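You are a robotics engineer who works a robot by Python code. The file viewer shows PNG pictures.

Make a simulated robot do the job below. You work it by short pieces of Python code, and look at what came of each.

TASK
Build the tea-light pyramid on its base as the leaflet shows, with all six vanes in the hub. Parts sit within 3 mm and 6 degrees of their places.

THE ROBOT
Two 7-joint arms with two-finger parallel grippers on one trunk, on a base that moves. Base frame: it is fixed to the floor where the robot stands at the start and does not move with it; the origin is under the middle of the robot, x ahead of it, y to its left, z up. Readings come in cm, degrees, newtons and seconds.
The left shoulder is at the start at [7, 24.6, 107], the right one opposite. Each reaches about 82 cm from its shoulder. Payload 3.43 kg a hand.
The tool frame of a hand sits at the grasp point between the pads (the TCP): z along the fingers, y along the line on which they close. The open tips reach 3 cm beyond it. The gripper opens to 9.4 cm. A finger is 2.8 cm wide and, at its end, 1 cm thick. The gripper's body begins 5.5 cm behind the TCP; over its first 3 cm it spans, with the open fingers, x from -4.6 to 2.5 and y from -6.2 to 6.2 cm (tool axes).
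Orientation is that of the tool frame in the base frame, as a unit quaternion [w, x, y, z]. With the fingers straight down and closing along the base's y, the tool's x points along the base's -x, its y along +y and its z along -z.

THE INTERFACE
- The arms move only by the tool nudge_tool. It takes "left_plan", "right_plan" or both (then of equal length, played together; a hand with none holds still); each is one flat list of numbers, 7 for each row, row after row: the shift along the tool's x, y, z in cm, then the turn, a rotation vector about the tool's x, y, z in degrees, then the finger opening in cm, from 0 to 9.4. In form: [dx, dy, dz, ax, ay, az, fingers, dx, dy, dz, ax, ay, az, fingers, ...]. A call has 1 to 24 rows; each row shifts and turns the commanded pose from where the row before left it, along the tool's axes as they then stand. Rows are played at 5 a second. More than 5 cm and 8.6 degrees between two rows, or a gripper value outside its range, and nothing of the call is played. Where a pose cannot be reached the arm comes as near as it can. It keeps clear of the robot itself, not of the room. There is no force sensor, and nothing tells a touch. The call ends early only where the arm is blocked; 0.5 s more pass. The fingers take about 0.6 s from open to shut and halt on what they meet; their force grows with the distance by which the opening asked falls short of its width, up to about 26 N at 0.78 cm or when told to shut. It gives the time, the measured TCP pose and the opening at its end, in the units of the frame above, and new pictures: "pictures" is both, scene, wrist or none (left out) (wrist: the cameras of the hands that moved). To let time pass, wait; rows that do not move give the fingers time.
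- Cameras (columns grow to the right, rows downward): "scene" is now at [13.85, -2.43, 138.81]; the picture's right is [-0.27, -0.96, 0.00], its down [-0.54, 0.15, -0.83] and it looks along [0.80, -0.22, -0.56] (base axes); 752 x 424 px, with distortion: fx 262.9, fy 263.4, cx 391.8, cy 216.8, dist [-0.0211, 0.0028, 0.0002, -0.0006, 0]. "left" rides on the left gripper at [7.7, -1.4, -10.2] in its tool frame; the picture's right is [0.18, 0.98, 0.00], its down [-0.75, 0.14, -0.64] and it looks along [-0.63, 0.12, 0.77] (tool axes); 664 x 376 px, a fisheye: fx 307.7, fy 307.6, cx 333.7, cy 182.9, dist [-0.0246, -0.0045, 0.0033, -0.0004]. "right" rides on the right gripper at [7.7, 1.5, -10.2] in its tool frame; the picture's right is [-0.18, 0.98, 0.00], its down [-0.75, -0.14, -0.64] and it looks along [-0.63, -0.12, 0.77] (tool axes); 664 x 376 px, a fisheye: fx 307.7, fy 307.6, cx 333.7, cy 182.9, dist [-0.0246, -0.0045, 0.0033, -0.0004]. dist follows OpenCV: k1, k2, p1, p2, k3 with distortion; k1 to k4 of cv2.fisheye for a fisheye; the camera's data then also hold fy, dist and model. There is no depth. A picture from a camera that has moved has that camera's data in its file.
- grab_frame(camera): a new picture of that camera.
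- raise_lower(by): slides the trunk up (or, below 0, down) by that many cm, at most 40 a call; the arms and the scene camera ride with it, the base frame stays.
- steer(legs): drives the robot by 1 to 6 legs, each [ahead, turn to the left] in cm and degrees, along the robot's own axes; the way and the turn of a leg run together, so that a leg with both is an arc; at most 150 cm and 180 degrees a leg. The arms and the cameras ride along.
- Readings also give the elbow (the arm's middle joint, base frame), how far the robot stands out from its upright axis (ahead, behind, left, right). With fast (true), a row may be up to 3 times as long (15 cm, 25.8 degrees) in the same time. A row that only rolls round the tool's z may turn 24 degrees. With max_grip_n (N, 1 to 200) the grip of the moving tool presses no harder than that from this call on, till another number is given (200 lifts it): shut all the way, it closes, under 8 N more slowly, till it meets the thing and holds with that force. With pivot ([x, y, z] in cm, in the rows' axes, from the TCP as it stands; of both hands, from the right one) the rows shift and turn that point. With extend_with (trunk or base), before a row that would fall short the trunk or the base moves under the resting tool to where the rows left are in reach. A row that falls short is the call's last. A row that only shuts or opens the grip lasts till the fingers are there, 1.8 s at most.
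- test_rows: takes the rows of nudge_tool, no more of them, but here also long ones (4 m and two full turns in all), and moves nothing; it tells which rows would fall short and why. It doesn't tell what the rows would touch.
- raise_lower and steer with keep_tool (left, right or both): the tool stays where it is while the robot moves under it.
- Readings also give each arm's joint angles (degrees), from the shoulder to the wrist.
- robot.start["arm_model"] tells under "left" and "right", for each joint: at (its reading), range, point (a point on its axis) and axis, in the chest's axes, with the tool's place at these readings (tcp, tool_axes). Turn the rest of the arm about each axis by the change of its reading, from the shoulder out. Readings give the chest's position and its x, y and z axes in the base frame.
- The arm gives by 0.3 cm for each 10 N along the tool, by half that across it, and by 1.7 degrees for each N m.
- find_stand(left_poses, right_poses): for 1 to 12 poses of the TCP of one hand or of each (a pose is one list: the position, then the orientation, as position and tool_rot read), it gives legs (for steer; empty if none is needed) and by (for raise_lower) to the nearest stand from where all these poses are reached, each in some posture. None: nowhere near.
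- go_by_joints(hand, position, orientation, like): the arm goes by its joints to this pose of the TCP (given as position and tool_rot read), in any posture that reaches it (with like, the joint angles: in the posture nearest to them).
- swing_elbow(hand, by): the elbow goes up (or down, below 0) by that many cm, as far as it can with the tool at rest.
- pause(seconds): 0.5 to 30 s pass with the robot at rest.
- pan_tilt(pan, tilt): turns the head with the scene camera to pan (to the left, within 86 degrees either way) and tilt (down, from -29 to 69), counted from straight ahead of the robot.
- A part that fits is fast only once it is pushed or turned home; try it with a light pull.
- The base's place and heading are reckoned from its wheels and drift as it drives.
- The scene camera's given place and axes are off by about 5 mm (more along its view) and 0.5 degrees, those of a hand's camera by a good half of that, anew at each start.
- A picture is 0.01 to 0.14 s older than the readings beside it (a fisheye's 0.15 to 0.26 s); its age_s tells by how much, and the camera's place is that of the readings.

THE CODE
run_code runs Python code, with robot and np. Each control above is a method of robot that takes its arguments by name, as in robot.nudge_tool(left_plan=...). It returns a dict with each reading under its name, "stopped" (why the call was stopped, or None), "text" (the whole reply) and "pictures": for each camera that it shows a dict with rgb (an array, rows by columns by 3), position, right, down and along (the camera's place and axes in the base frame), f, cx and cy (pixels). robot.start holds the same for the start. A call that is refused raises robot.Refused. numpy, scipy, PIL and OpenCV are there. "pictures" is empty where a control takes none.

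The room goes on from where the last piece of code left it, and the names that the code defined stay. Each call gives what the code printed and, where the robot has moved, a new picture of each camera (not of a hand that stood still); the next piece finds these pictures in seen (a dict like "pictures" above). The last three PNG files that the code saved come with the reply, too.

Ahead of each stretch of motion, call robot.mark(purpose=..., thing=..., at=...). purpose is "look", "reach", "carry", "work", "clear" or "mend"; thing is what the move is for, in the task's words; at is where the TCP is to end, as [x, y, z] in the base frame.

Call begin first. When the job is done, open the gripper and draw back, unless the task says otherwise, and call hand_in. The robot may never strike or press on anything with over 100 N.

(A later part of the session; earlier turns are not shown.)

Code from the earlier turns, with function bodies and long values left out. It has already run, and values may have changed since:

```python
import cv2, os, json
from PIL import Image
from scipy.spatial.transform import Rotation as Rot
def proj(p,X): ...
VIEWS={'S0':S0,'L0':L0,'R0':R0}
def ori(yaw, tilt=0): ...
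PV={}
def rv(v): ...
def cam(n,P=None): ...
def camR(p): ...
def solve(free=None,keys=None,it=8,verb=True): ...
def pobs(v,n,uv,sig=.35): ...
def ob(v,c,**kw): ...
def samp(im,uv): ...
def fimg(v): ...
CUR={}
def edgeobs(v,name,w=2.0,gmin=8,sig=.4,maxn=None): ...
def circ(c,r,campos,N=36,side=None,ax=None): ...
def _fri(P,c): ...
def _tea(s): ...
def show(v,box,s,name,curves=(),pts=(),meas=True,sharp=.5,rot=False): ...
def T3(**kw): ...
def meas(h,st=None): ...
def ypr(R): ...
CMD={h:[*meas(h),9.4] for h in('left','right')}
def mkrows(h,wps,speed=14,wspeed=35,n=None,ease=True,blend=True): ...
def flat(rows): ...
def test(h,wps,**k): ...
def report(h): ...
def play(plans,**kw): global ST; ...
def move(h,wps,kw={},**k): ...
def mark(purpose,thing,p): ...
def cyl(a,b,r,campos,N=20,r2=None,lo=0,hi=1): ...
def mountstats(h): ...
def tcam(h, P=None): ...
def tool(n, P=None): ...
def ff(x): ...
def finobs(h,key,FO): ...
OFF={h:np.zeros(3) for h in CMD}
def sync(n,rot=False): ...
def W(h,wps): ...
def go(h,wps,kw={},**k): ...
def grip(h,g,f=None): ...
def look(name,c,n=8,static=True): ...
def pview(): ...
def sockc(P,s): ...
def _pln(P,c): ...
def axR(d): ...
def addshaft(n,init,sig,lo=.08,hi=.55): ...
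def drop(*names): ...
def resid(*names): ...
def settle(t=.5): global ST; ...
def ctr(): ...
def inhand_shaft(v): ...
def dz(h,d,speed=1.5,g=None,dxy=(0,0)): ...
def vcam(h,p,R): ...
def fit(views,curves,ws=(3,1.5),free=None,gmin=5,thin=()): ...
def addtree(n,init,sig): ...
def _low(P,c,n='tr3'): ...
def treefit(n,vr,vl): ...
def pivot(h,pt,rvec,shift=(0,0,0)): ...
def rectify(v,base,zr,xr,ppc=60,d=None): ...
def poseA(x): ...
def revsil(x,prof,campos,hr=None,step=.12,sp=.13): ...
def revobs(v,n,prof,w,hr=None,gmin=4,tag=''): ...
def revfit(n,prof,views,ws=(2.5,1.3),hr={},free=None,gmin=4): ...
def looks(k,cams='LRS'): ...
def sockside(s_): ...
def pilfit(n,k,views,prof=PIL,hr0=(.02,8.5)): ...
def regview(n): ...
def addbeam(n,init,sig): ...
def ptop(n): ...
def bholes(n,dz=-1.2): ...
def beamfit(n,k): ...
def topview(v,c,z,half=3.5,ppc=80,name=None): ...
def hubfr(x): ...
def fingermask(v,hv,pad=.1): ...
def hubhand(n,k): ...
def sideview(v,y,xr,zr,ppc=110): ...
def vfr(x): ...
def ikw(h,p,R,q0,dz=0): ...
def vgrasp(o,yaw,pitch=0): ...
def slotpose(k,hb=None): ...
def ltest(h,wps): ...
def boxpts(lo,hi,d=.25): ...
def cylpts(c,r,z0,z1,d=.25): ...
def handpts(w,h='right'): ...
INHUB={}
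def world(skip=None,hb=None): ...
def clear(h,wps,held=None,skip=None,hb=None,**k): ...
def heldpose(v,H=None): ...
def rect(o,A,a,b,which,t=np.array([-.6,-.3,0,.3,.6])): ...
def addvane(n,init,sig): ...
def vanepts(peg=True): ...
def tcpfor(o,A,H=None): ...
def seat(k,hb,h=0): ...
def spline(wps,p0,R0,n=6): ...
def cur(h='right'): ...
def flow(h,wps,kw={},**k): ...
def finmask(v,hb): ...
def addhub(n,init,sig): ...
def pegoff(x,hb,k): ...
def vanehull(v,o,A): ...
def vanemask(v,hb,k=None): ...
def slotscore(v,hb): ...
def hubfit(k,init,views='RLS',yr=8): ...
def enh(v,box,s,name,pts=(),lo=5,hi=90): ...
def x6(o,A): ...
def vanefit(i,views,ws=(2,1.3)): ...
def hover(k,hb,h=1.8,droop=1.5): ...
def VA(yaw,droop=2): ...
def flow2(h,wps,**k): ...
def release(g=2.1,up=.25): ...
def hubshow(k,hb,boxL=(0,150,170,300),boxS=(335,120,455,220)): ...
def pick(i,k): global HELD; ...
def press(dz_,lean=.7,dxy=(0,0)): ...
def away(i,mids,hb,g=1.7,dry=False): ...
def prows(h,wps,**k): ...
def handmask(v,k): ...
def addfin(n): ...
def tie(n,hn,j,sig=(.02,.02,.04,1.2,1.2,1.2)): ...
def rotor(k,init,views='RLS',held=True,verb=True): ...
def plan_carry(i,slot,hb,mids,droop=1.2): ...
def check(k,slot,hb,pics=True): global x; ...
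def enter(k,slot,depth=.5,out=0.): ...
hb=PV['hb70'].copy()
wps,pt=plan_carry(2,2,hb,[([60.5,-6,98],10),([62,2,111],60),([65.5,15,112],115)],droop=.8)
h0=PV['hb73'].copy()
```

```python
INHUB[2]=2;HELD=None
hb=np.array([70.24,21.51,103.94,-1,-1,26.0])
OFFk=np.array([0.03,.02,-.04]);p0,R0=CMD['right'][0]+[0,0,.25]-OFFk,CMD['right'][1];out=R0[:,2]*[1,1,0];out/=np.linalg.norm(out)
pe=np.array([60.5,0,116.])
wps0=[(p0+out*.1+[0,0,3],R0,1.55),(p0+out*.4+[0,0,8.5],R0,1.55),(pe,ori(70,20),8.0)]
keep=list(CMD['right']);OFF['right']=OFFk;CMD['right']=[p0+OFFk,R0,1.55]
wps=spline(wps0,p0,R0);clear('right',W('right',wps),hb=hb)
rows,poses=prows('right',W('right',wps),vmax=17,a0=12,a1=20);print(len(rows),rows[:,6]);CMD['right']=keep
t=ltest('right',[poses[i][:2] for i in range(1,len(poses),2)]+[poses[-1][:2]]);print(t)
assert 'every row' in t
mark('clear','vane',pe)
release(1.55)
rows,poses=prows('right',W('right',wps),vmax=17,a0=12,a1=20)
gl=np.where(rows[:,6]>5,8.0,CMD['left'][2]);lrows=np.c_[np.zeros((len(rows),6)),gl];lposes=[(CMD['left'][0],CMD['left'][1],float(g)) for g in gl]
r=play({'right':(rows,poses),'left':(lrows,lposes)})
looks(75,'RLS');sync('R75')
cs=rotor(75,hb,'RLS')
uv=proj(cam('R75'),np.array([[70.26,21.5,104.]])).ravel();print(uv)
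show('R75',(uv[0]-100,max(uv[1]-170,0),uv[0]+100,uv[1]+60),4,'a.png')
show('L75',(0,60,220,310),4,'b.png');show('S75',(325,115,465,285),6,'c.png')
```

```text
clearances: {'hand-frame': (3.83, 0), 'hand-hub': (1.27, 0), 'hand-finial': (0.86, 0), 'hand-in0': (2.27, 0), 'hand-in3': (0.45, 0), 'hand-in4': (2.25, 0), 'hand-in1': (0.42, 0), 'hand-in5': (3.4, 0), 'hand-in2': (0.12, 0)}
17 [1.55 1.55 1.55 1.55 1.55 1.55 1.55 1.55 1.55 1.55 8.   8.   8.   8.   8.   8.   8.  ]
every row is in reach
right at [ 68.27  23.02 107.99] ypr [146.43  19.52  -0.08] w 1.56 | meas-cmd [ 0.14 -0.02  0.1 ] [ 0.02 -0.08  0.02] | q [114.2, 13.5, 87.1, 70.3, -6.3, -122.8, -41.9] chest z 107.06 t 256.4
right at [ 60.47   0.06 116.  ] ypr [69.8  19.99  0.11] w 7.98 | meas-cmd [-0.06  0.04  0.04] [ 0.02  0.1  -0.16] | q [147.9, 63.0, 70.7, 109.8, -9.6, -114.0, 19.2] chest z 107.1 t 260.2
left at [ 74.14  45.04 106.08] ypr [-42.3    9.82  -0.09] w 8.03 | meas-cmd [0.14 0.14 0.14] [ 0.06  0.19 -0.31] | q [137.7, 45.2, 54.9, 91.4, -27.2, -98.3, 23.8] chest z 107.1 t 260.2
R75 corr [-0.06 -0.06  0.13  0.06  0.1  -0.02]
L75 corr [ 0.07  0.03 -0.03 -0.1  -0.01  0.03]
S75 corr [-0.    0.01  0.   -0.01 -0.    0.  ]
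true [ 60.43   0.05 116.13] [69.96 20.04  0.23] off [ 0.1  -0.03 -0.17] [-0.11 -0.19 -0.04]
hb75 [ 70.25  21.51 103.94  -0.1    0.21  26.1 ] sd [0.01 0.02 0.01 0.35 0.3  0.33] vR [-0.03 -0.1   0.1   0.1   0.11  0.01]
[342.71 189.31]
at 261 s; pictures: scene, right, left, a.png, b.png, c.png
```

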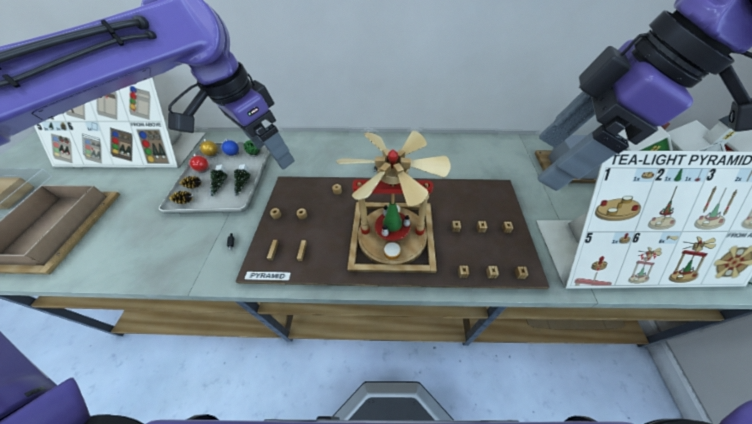

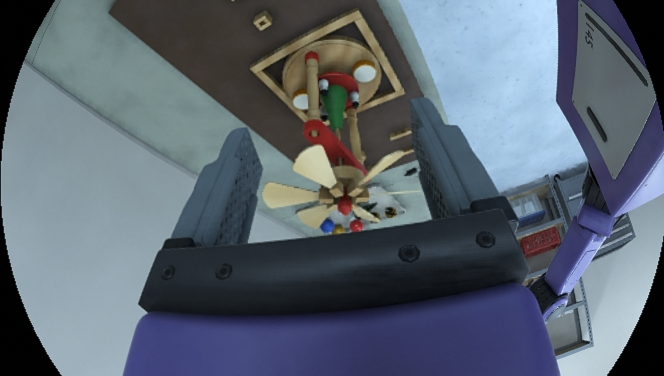

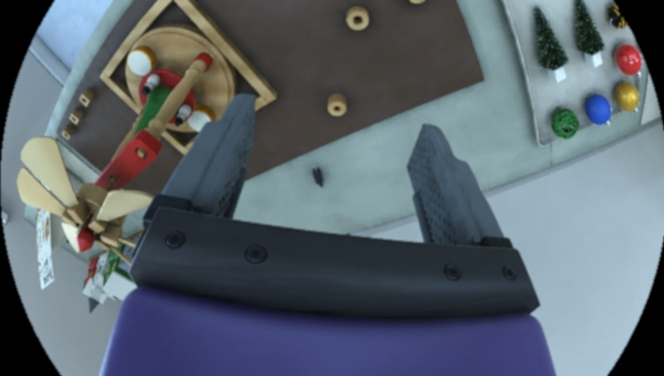

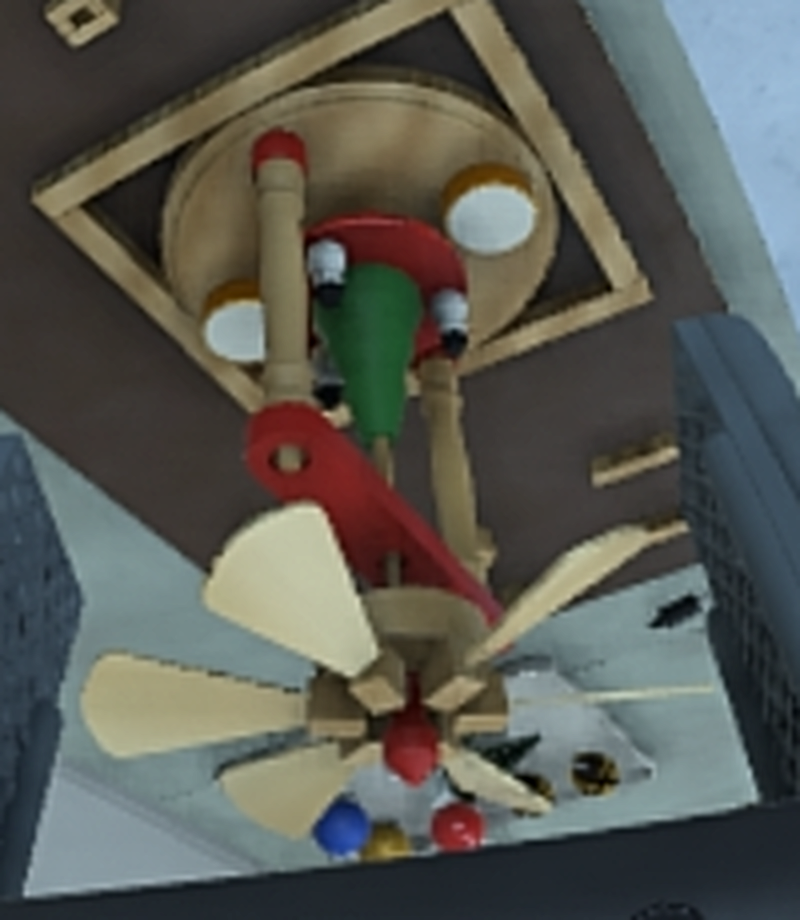

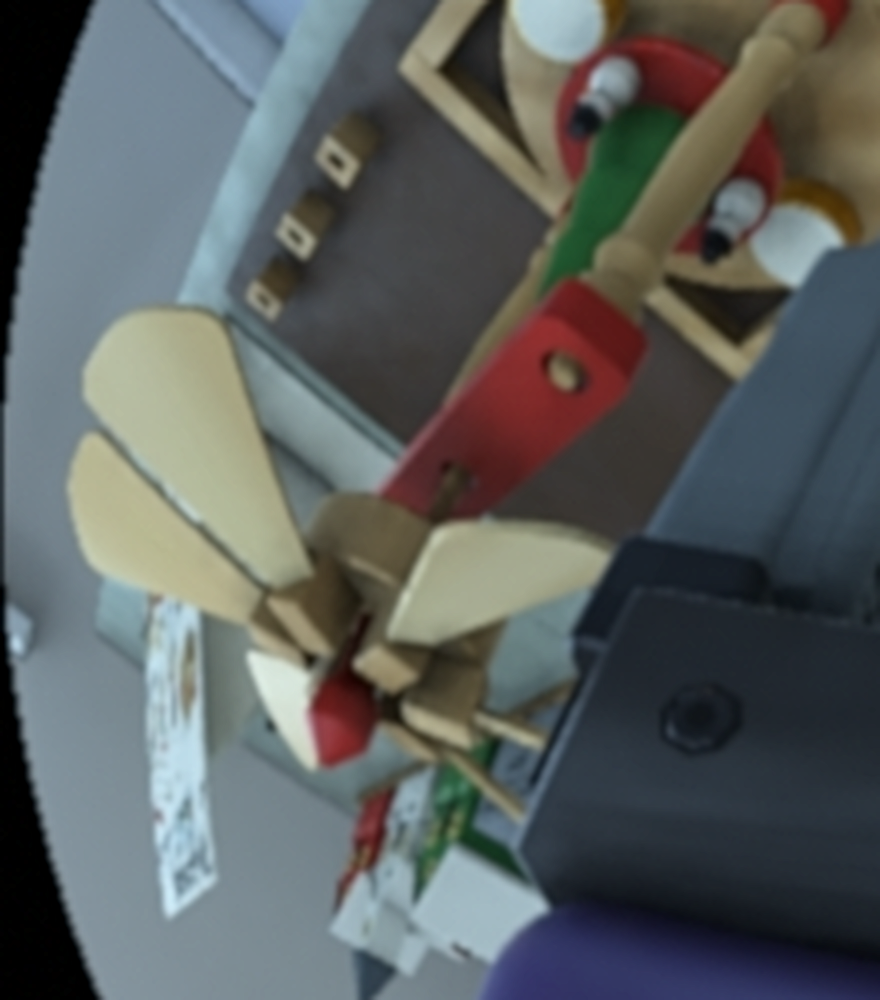

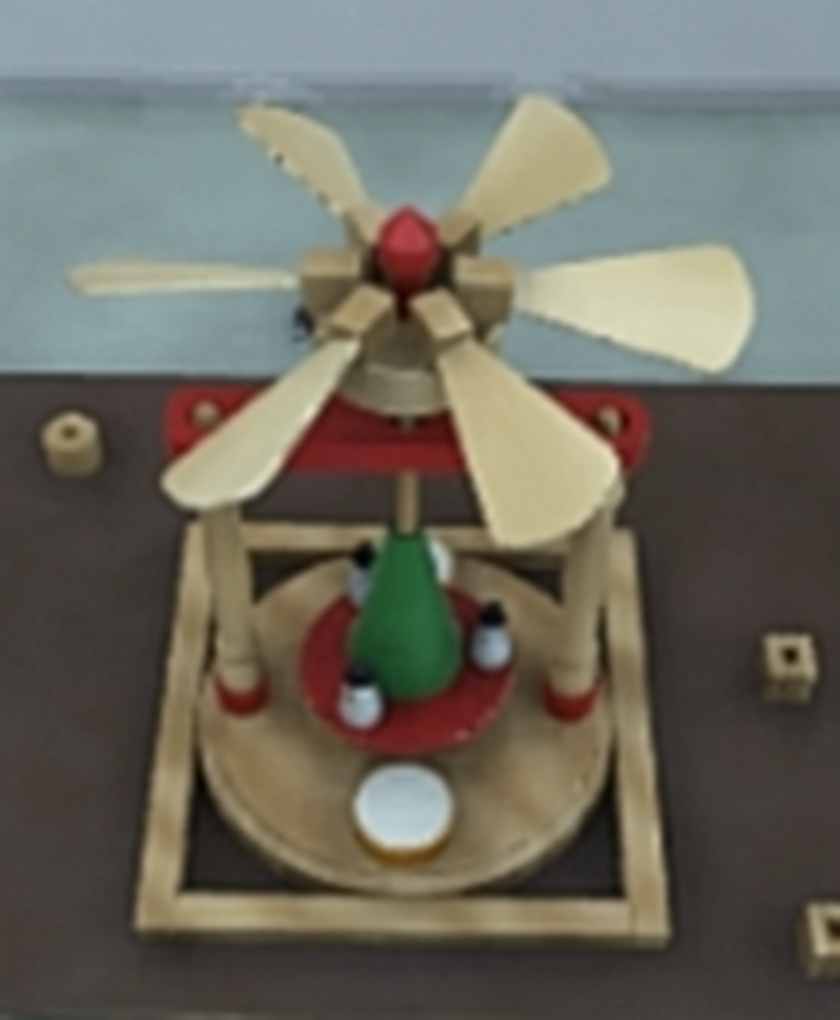

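```python
n='hb75'
for j in range(6): tie('w75_%d'%j,n,j,sig=(.03,.03,.4,4,4,4))
fr=[n,'v_R75']+['w75_%d'%j for j in range(6)]
SD=solve(free=fr,verb=False);print('hub',PV[n])
for j in range(6):
    o,A=vfr(PV['w75_%d'%j]);o0,B=seat(j,PV[n],0);print(j,'root rel hub slot',(B.T@(o-o0)).round(2),'+-',SD['w75_%d'%j][2].round(2),'roll/droop/yaw',Rot.from_matrix(B.T@A).as_rotvec(degrees=True).round(1))
print([k for k in CUR if k.startswith(('bm5','bm4','pA6','pB6','sh4','tr7'))])
print(PV['bm5'],PV['pA6'],PV['pB6'],PV['sh4'],PV['tr7'])
cs2=[k for k in CUR if k.startswith(('bm5','pA6','pB6','tr7'))]
show('S75',(340,165,450,280),9,'a.png',cs2,meas=False)
show('L75',(70,20,230,200),6,'b.png',cs2,meas=False)
show('S57' if False else 'S65',(560,145,752,295),6,'c.png')
```

```text
hub [ 70.25  21.51 103.94  -0.07   0.23  25.85]
0 root rel hub slot [ 0.01 -0.    0.26] +- 0.05 roll/droop/yaw [-0.7  2.4  1. ]
1 root rel hub slot [-0.   -0.    0.21] +- 0.04 roll/droop/yaw [1.  2.6 0.3]
2 root rel hub slot [0.03 0.02 0.23] +- 0.02 roll/droop/yaw [-1.   2.5  0.4]
3 root rel hub slot [-0.   -0.01  0.18] +- 0.02 roll/droop/yaw [1.3 2.6 0.1]
4 root rel hub slot [-0.01 -0.    0.19] +- 0.03 roll/droop/yaw [-1.1  2.4  0.1]
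5 root rel hub slot [ 0.01 -0.    0.2 ] +- 0.03 roll/droop/yaw [-4.9  1.8  0.2]
['tr7s', 'tr7r0', 'tr7r1', 'tr7r2', 'tr7t', 'pA6@L26', 'pA6@L27', 'pA6@L28', 'pA6@R30', 'pA6@S30', 'pB6@R29', 'pB6@R30', 'pB6@S29', 'pB6@S30', 'bm4o', 'bm4L', 'bm4M', 'bm4R', 'sh4', 'sh4f', 'sh4n', 'sh4b', 'bm5o', 'bm5L', 'bm5M', 'bm5R']
[70.23 21.5  99.26  0.01 -0.43 -0.41] [70.23 14.94 84.79 -0.1   0.23] [70.32 28.09 84.82 -0.45  0.02] [ 70.27  21.56  85.85  70.24  21.51 103.5 ] [70.31 21.56 85.73  0.05 -0.09]
at 261 s; pictures: a.png, b.png, c.png
```

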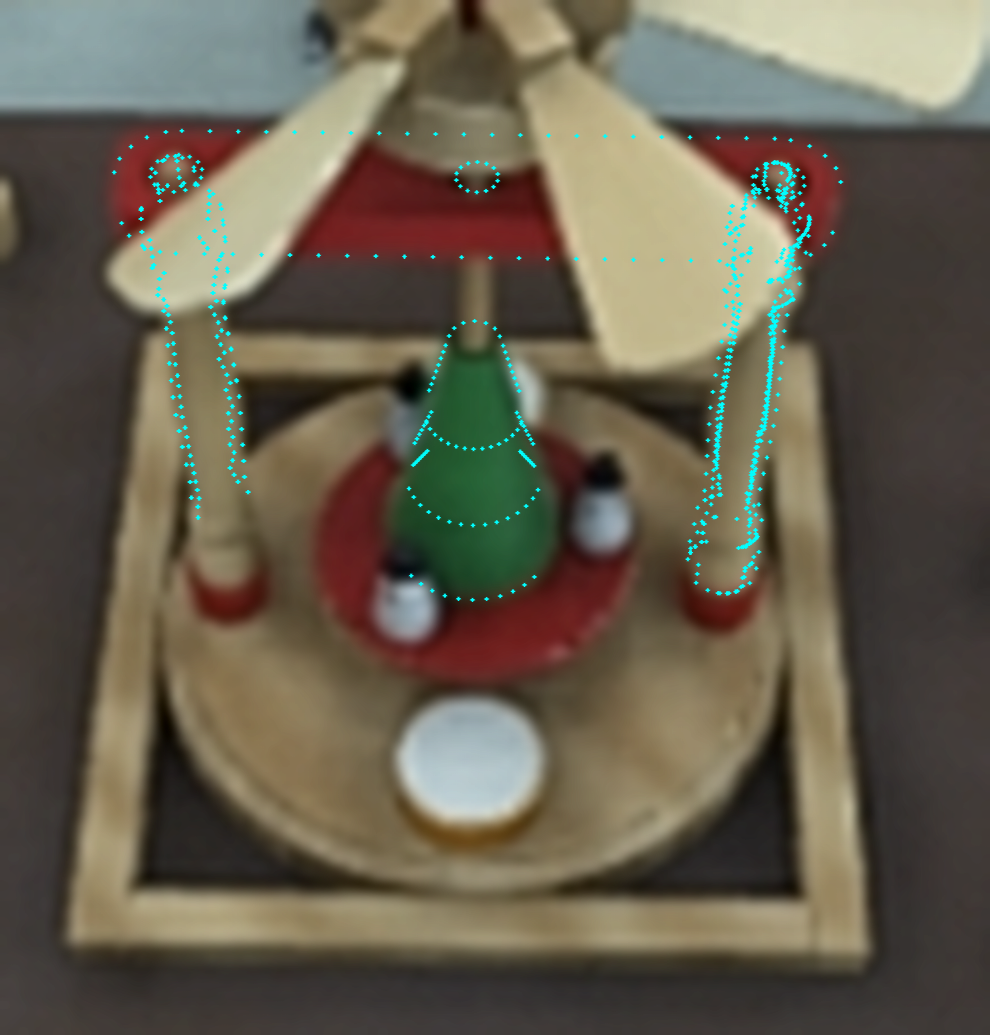

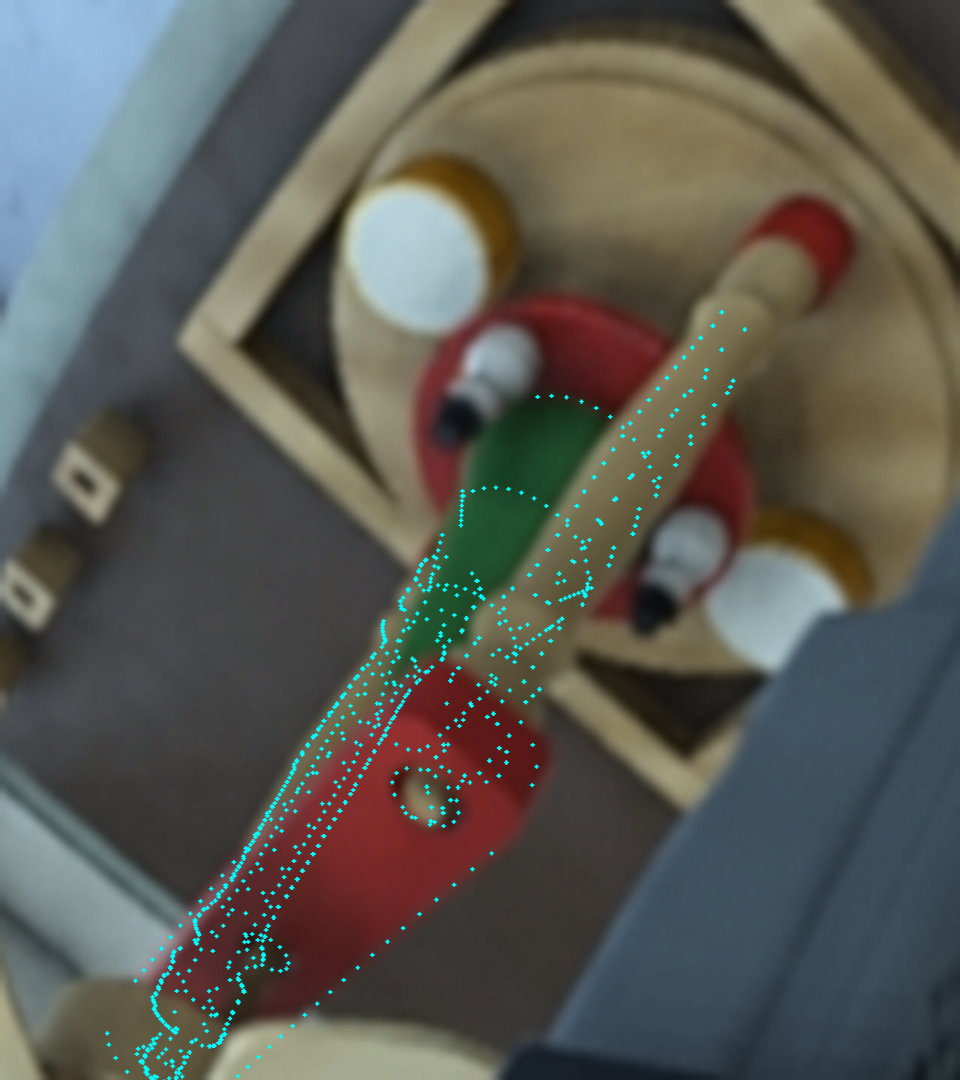

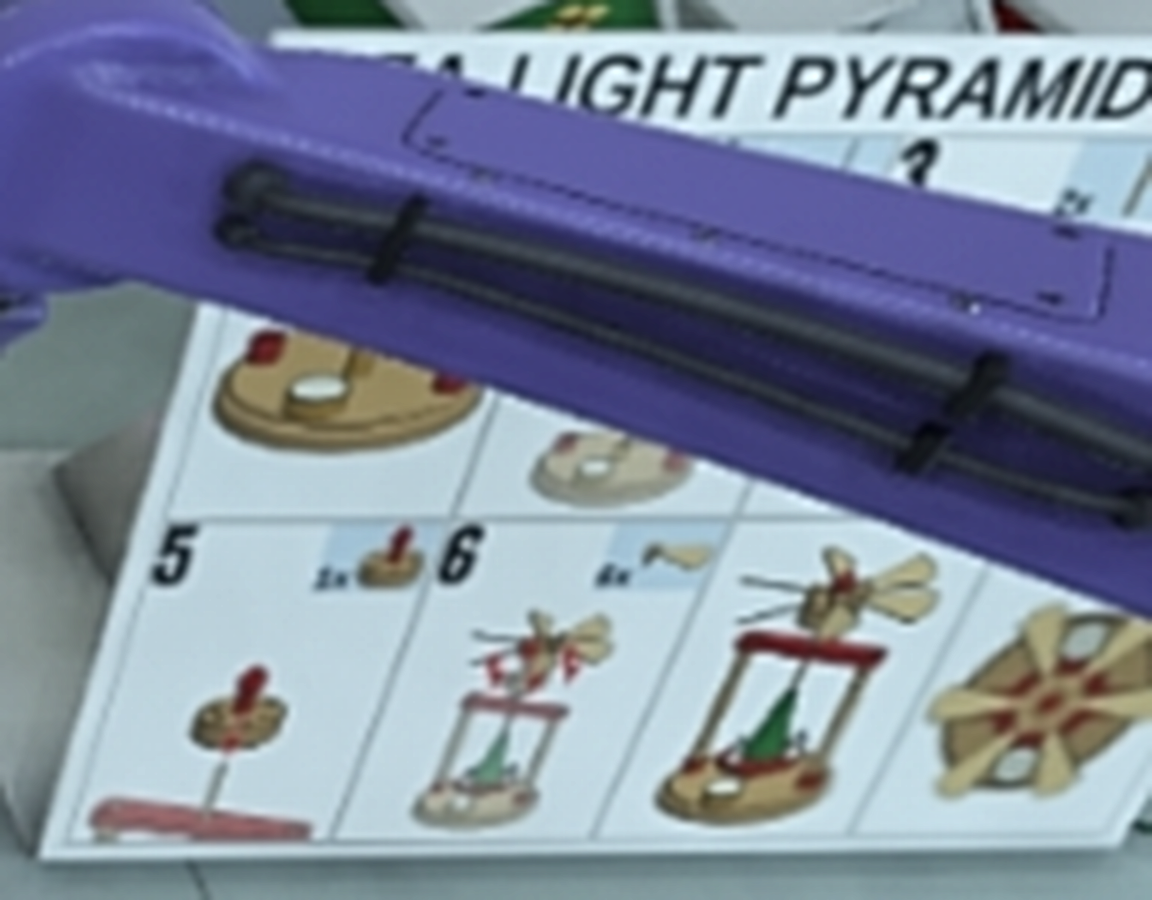

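```python
def slotpic(v,hb,k,s=22,lo=5,hi=110):
    o,A=hubfr(hb);Z=A@rv([0,0,60*k]);c=cam(v);u=proj(c,(o+Z@[1.92,0,0])[None]).ravel();x0,y0=int(u[0]-20),max(int(u[1]-18),0)
    im=c['rgb'][y0:y0+36,x0:x0+40].astype(float);im=(np.clip((im-lo)/(hi-lo),0,1)**.7*255).astype(np.uint8);im=cv2.resize(im,None,fx=s,fy=s,interpolation=cv2.INTER_CUBIC)
    for dep,col in((1.0,(0,255,0)),(1.3,(255,0,0))):
        L=[[1.92-.41,b*.32,-dep] for b in np.linspace(-1,1,5)]+[[1.92+a*.41,sg*.32,-dep] for sg in(1,-1) for a in np.linspace(-1,0,4)]
        for uv in proj(c,np.array(L)@Z.T+o): cv2.circle(im,(int((uv[0]-x0+.5)*s),int((uv[1]-y0+.5)*s)),2,col,-1)
    return im
Image.fromarray(np.hstack([slotpic('R45',PV['hb45'],3,16),slotpic('R46',PV['hb46'],3,16)])).save('a.png')
Image.fromarray(np.hstack([slotpic('R68',PV['hb68'],2,16),slotpic('R58',PV['hb58'],1,16)])).save('b.png')
print(PV['v_R35'] if 'v_R35' in PV else None,[ (v,np.round(cam(v)['position'],1)) for v in VIEWS if v[1:].isdigit() and 34<=int(v[1:])<=40])
```

```text
[ 0.05  0.05 -0.12 -0.02  0.03 -0.  ] [('L34', array([79.5, 51.3, 99.9])), ('R34', array([ 50.8,  -1.2, 108.9])), ('S34', array([ 33.3,  21.3, 136.1])), ('L35', array([ 62.5,  20.3, 117.9])), ('R35', array([ 50.8,  -1.2, 108.9])), ('S35', array([ 33.3,  21.3, 136.1])), ('L36', array([ 62.6,  20.1, 116.1])), ('R36', array([ 50.8,  -1.2, 108.9])), ('L37', array([ 62.6,  20.1, 115.4])), ('R37', array([ 50.8,  -1.2, 108.9])), ('L38', array([ 62.5,  20. , 115.2])), ('R38', array([ 50.8,  -1.2, 108.9])), ('L39', array([ 62.5,  20.1, 115.2])), ('R39', array([ 50.7,  -1.3, 108.9])), ('L40', array([ 66.3,  50.2, 114.8])), ('R40', array([ 50.8,  -1.2, 108.9])), ('S40', array([ 33.3,  21.3, 136. ]))]
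at 261 s; pictures: a.png, b.png
```

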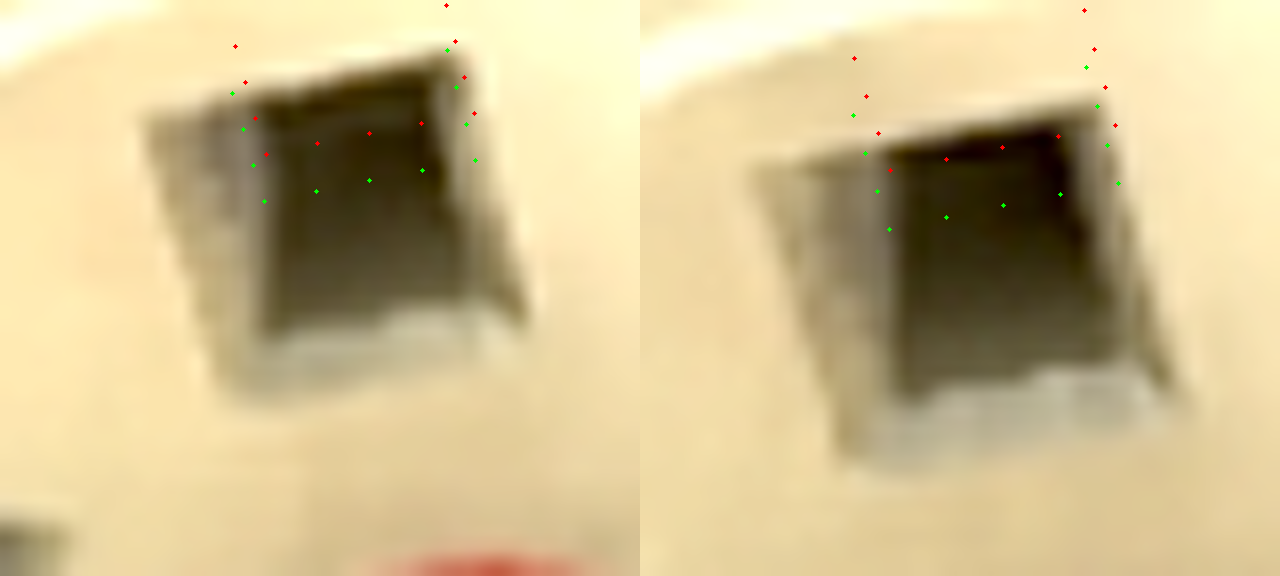

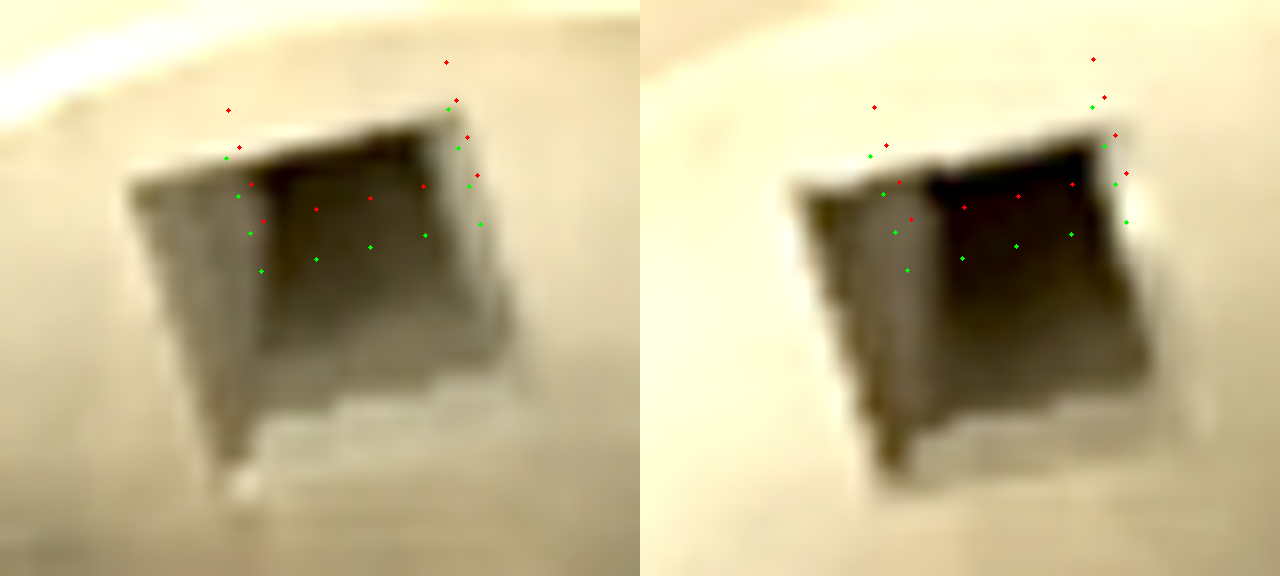

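```python
res={j:[] for j in range(6)}
for k in(62,63,64,65,67,68,69,70,72,73,74,75):
    n='hb%d'%k;js=[j for j in range(6) if 'w%d_%d'%(k,j) in PV]
    for j in js: tie('w%d_%d'%(k,j),n,j,sig=(.02,.015,.4,1.5,1,1.5))
    fr=[n]+['w%d_%d'%(k,j) for j in js]+(['v_R%d'%k,'va%d'%k] if k not in(65,70) else [])
    SD=solve(free=fr,verb=False);row=[]
    for j in js:
        o,A=vfr(PV['w%d_%d'%(k,j)]);o0,B=seat(j,PV[n],0);h=(B.T@(o-o0))[2];res[j].append((h,SD['w%d_%d'%(k,j)][2]));row.append('%d: %.2f'%(j,h))
    print(k,row)
for j in res:
    a=np.array(res[j]);w=1/(a[:,1]**2+.02**2);print(j,round((a[:,0]*w).sum()/w.sum(),3),len(a))
# side view of a held vane and of a seated one
a=show('L52',(55,200,100,260),14,None);b=show('L50',(95,210,140,260),14,None);Image.fromarray(a).save('a.png');Image.fromarray(b).save('b.png')
show('R55',(190,50,260,130),12,'c.png')
```

```text
62 ['0: 0.18', '3: 0.24', '4: 0.11']
63 ['0: 0.30', '3: 0.21', '4: 0.11']
64 ['0: 0.27', '3: 0.15', '4: 0.11']
65 ['0: 0.23', '1: 0.22', '3: 0.17', '4: 0.25']
67 ['0: 0.10', '1: 0.13', '3: 0.13', '4: 0.13']
68 ['0: 0.14', '1: 0.14', '3: 0.14', '4: 0.18']
69 ['0: 0.13', '1: 0.12', '3: 0.11', '4: 0.19']
70 ['0: 0.21', '1: 0.14', '3: 0.17', '4: 0.26', '5: 0.37']
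72 ['0: 0.25', '1: 0.21', '3: 0.17', '4: 0.16', '5: 0.09']
73 ['0: 0.18', '1: 0.22', '3: 0.18', '4: 0.13', '5: 0.06']
74 ['0: 0.17', '1: 0.17', '3: 0.15', '4: 0.17', '5: 0.10']
75 ['0: 0.26', '1: 0.21', '2: 0.23', '3: 0.18', '4: 0.18', '5: 0.19']
0 0.188 12
1 0.172 9
2 0.231 1
3 0.165 12
4 0.154 12
5 0.127 5
at 261 s; pictures: a.png, b.png, c.png
```

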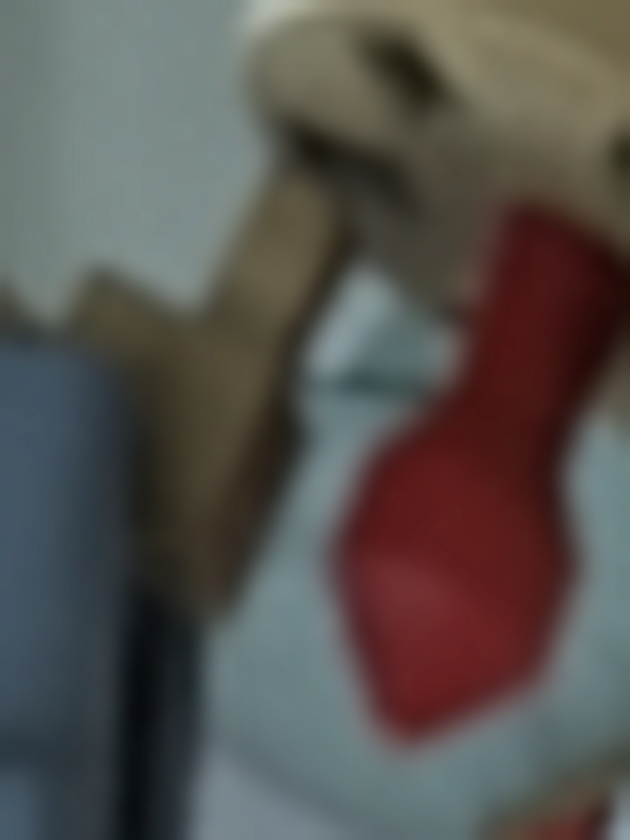

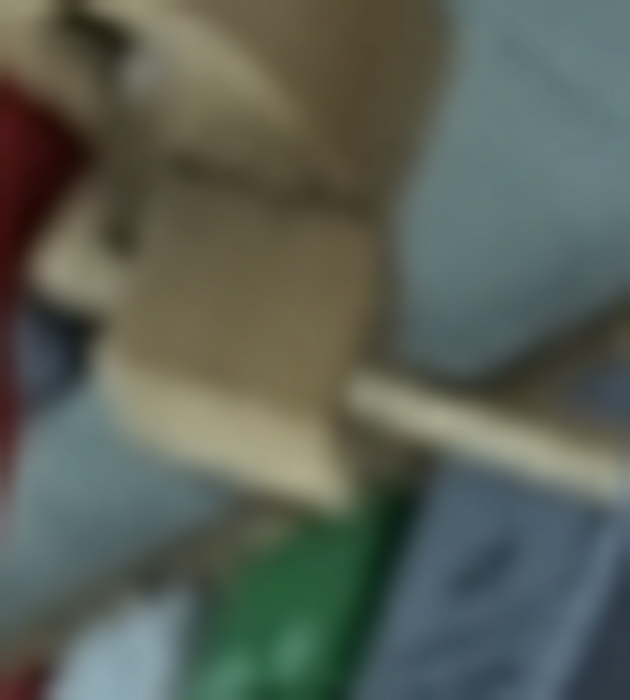

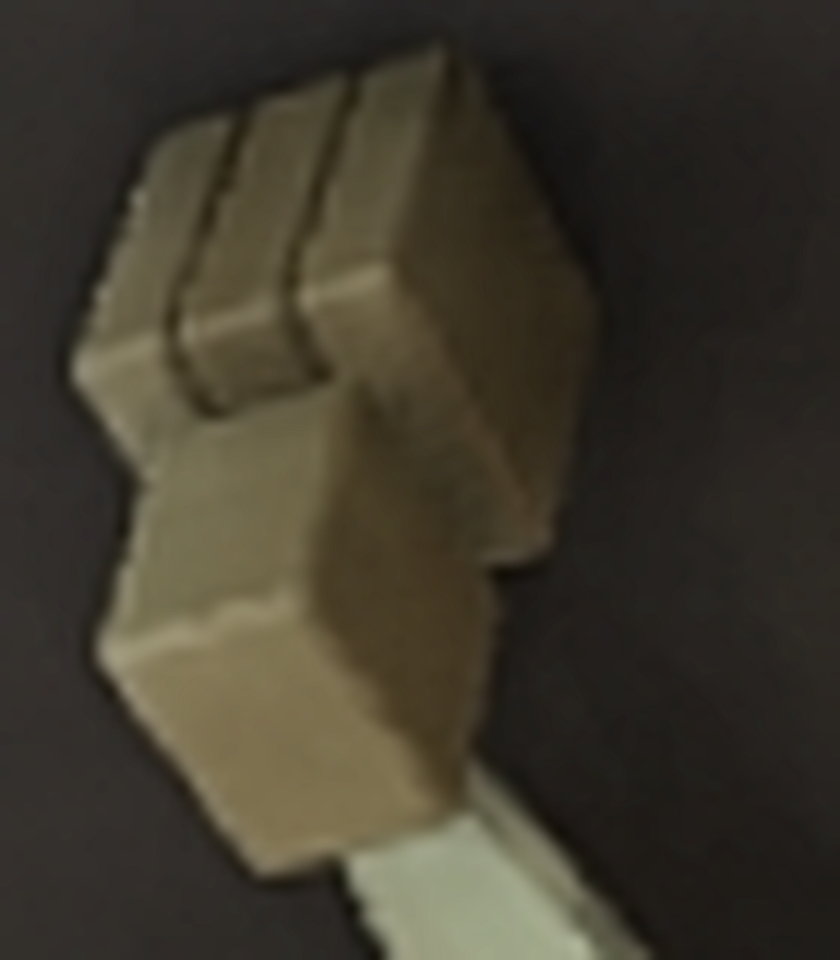

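```python
settle(2.0)
for c_ in 'RLS': look(c_+'76',{'L':'left','R':'right','S':'scene'}[c_],8 if c_!='S' else 4)
cs=rotor(76,PV['hb75'],'RLS');print(PV['hb76']-PV['hb75'])
Image.fromarray(cam('S76')['rgb']).resize((1504,848),Image.LANCZOS).save('a.png')
```

```text
R76 corr [-0.07 -0.07  0.13  0.06  0.1  -0.01]
L76 corr [ 0.05  0.   -0.02 -0.1  -0.02  0.03]
S76 corr [ 0.    0.01 -0.   -0.   -0.   -0.  ]
hb76 [ 70.25  21.52 103.94  -0.08   0.23  26.09] sd [0.01 0.02 0.01 0.36 0.31 0.33] vR [-0.04 -0.11  0.1   0.09  0.1   0.02]
[ 0.    0.01 -0.    0.18 -0.04  0.07]
at 263 s; pictures: scene, a.png
```

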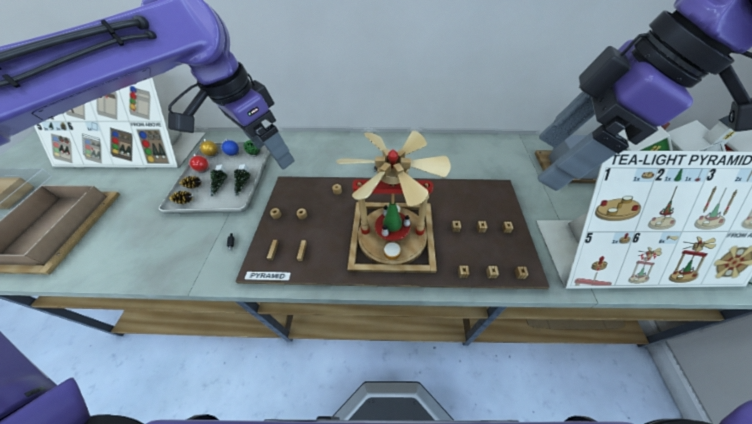

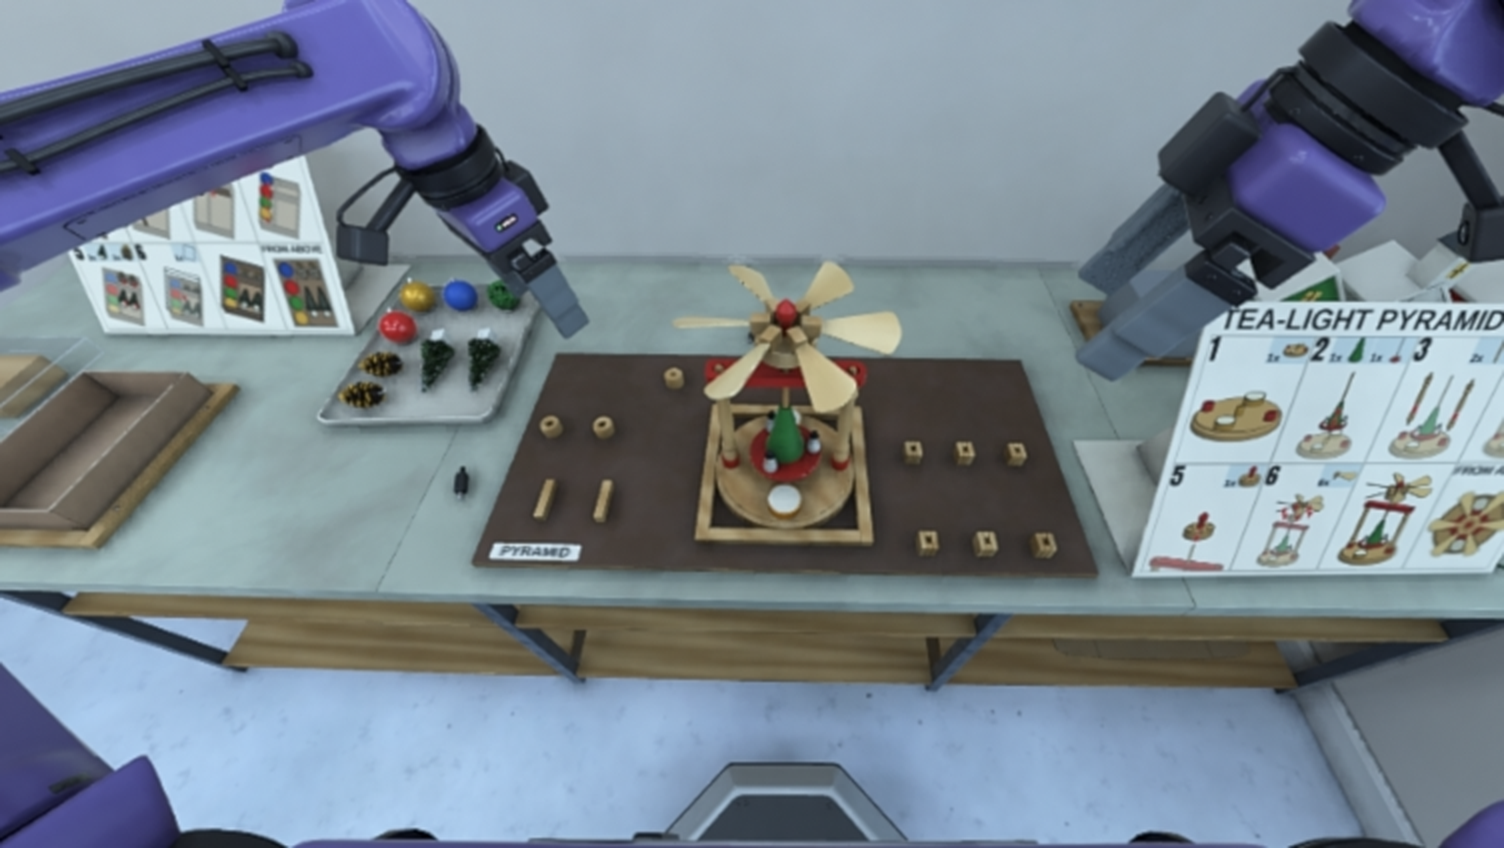

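Request:
hand_in()

```text
Handed in.
```

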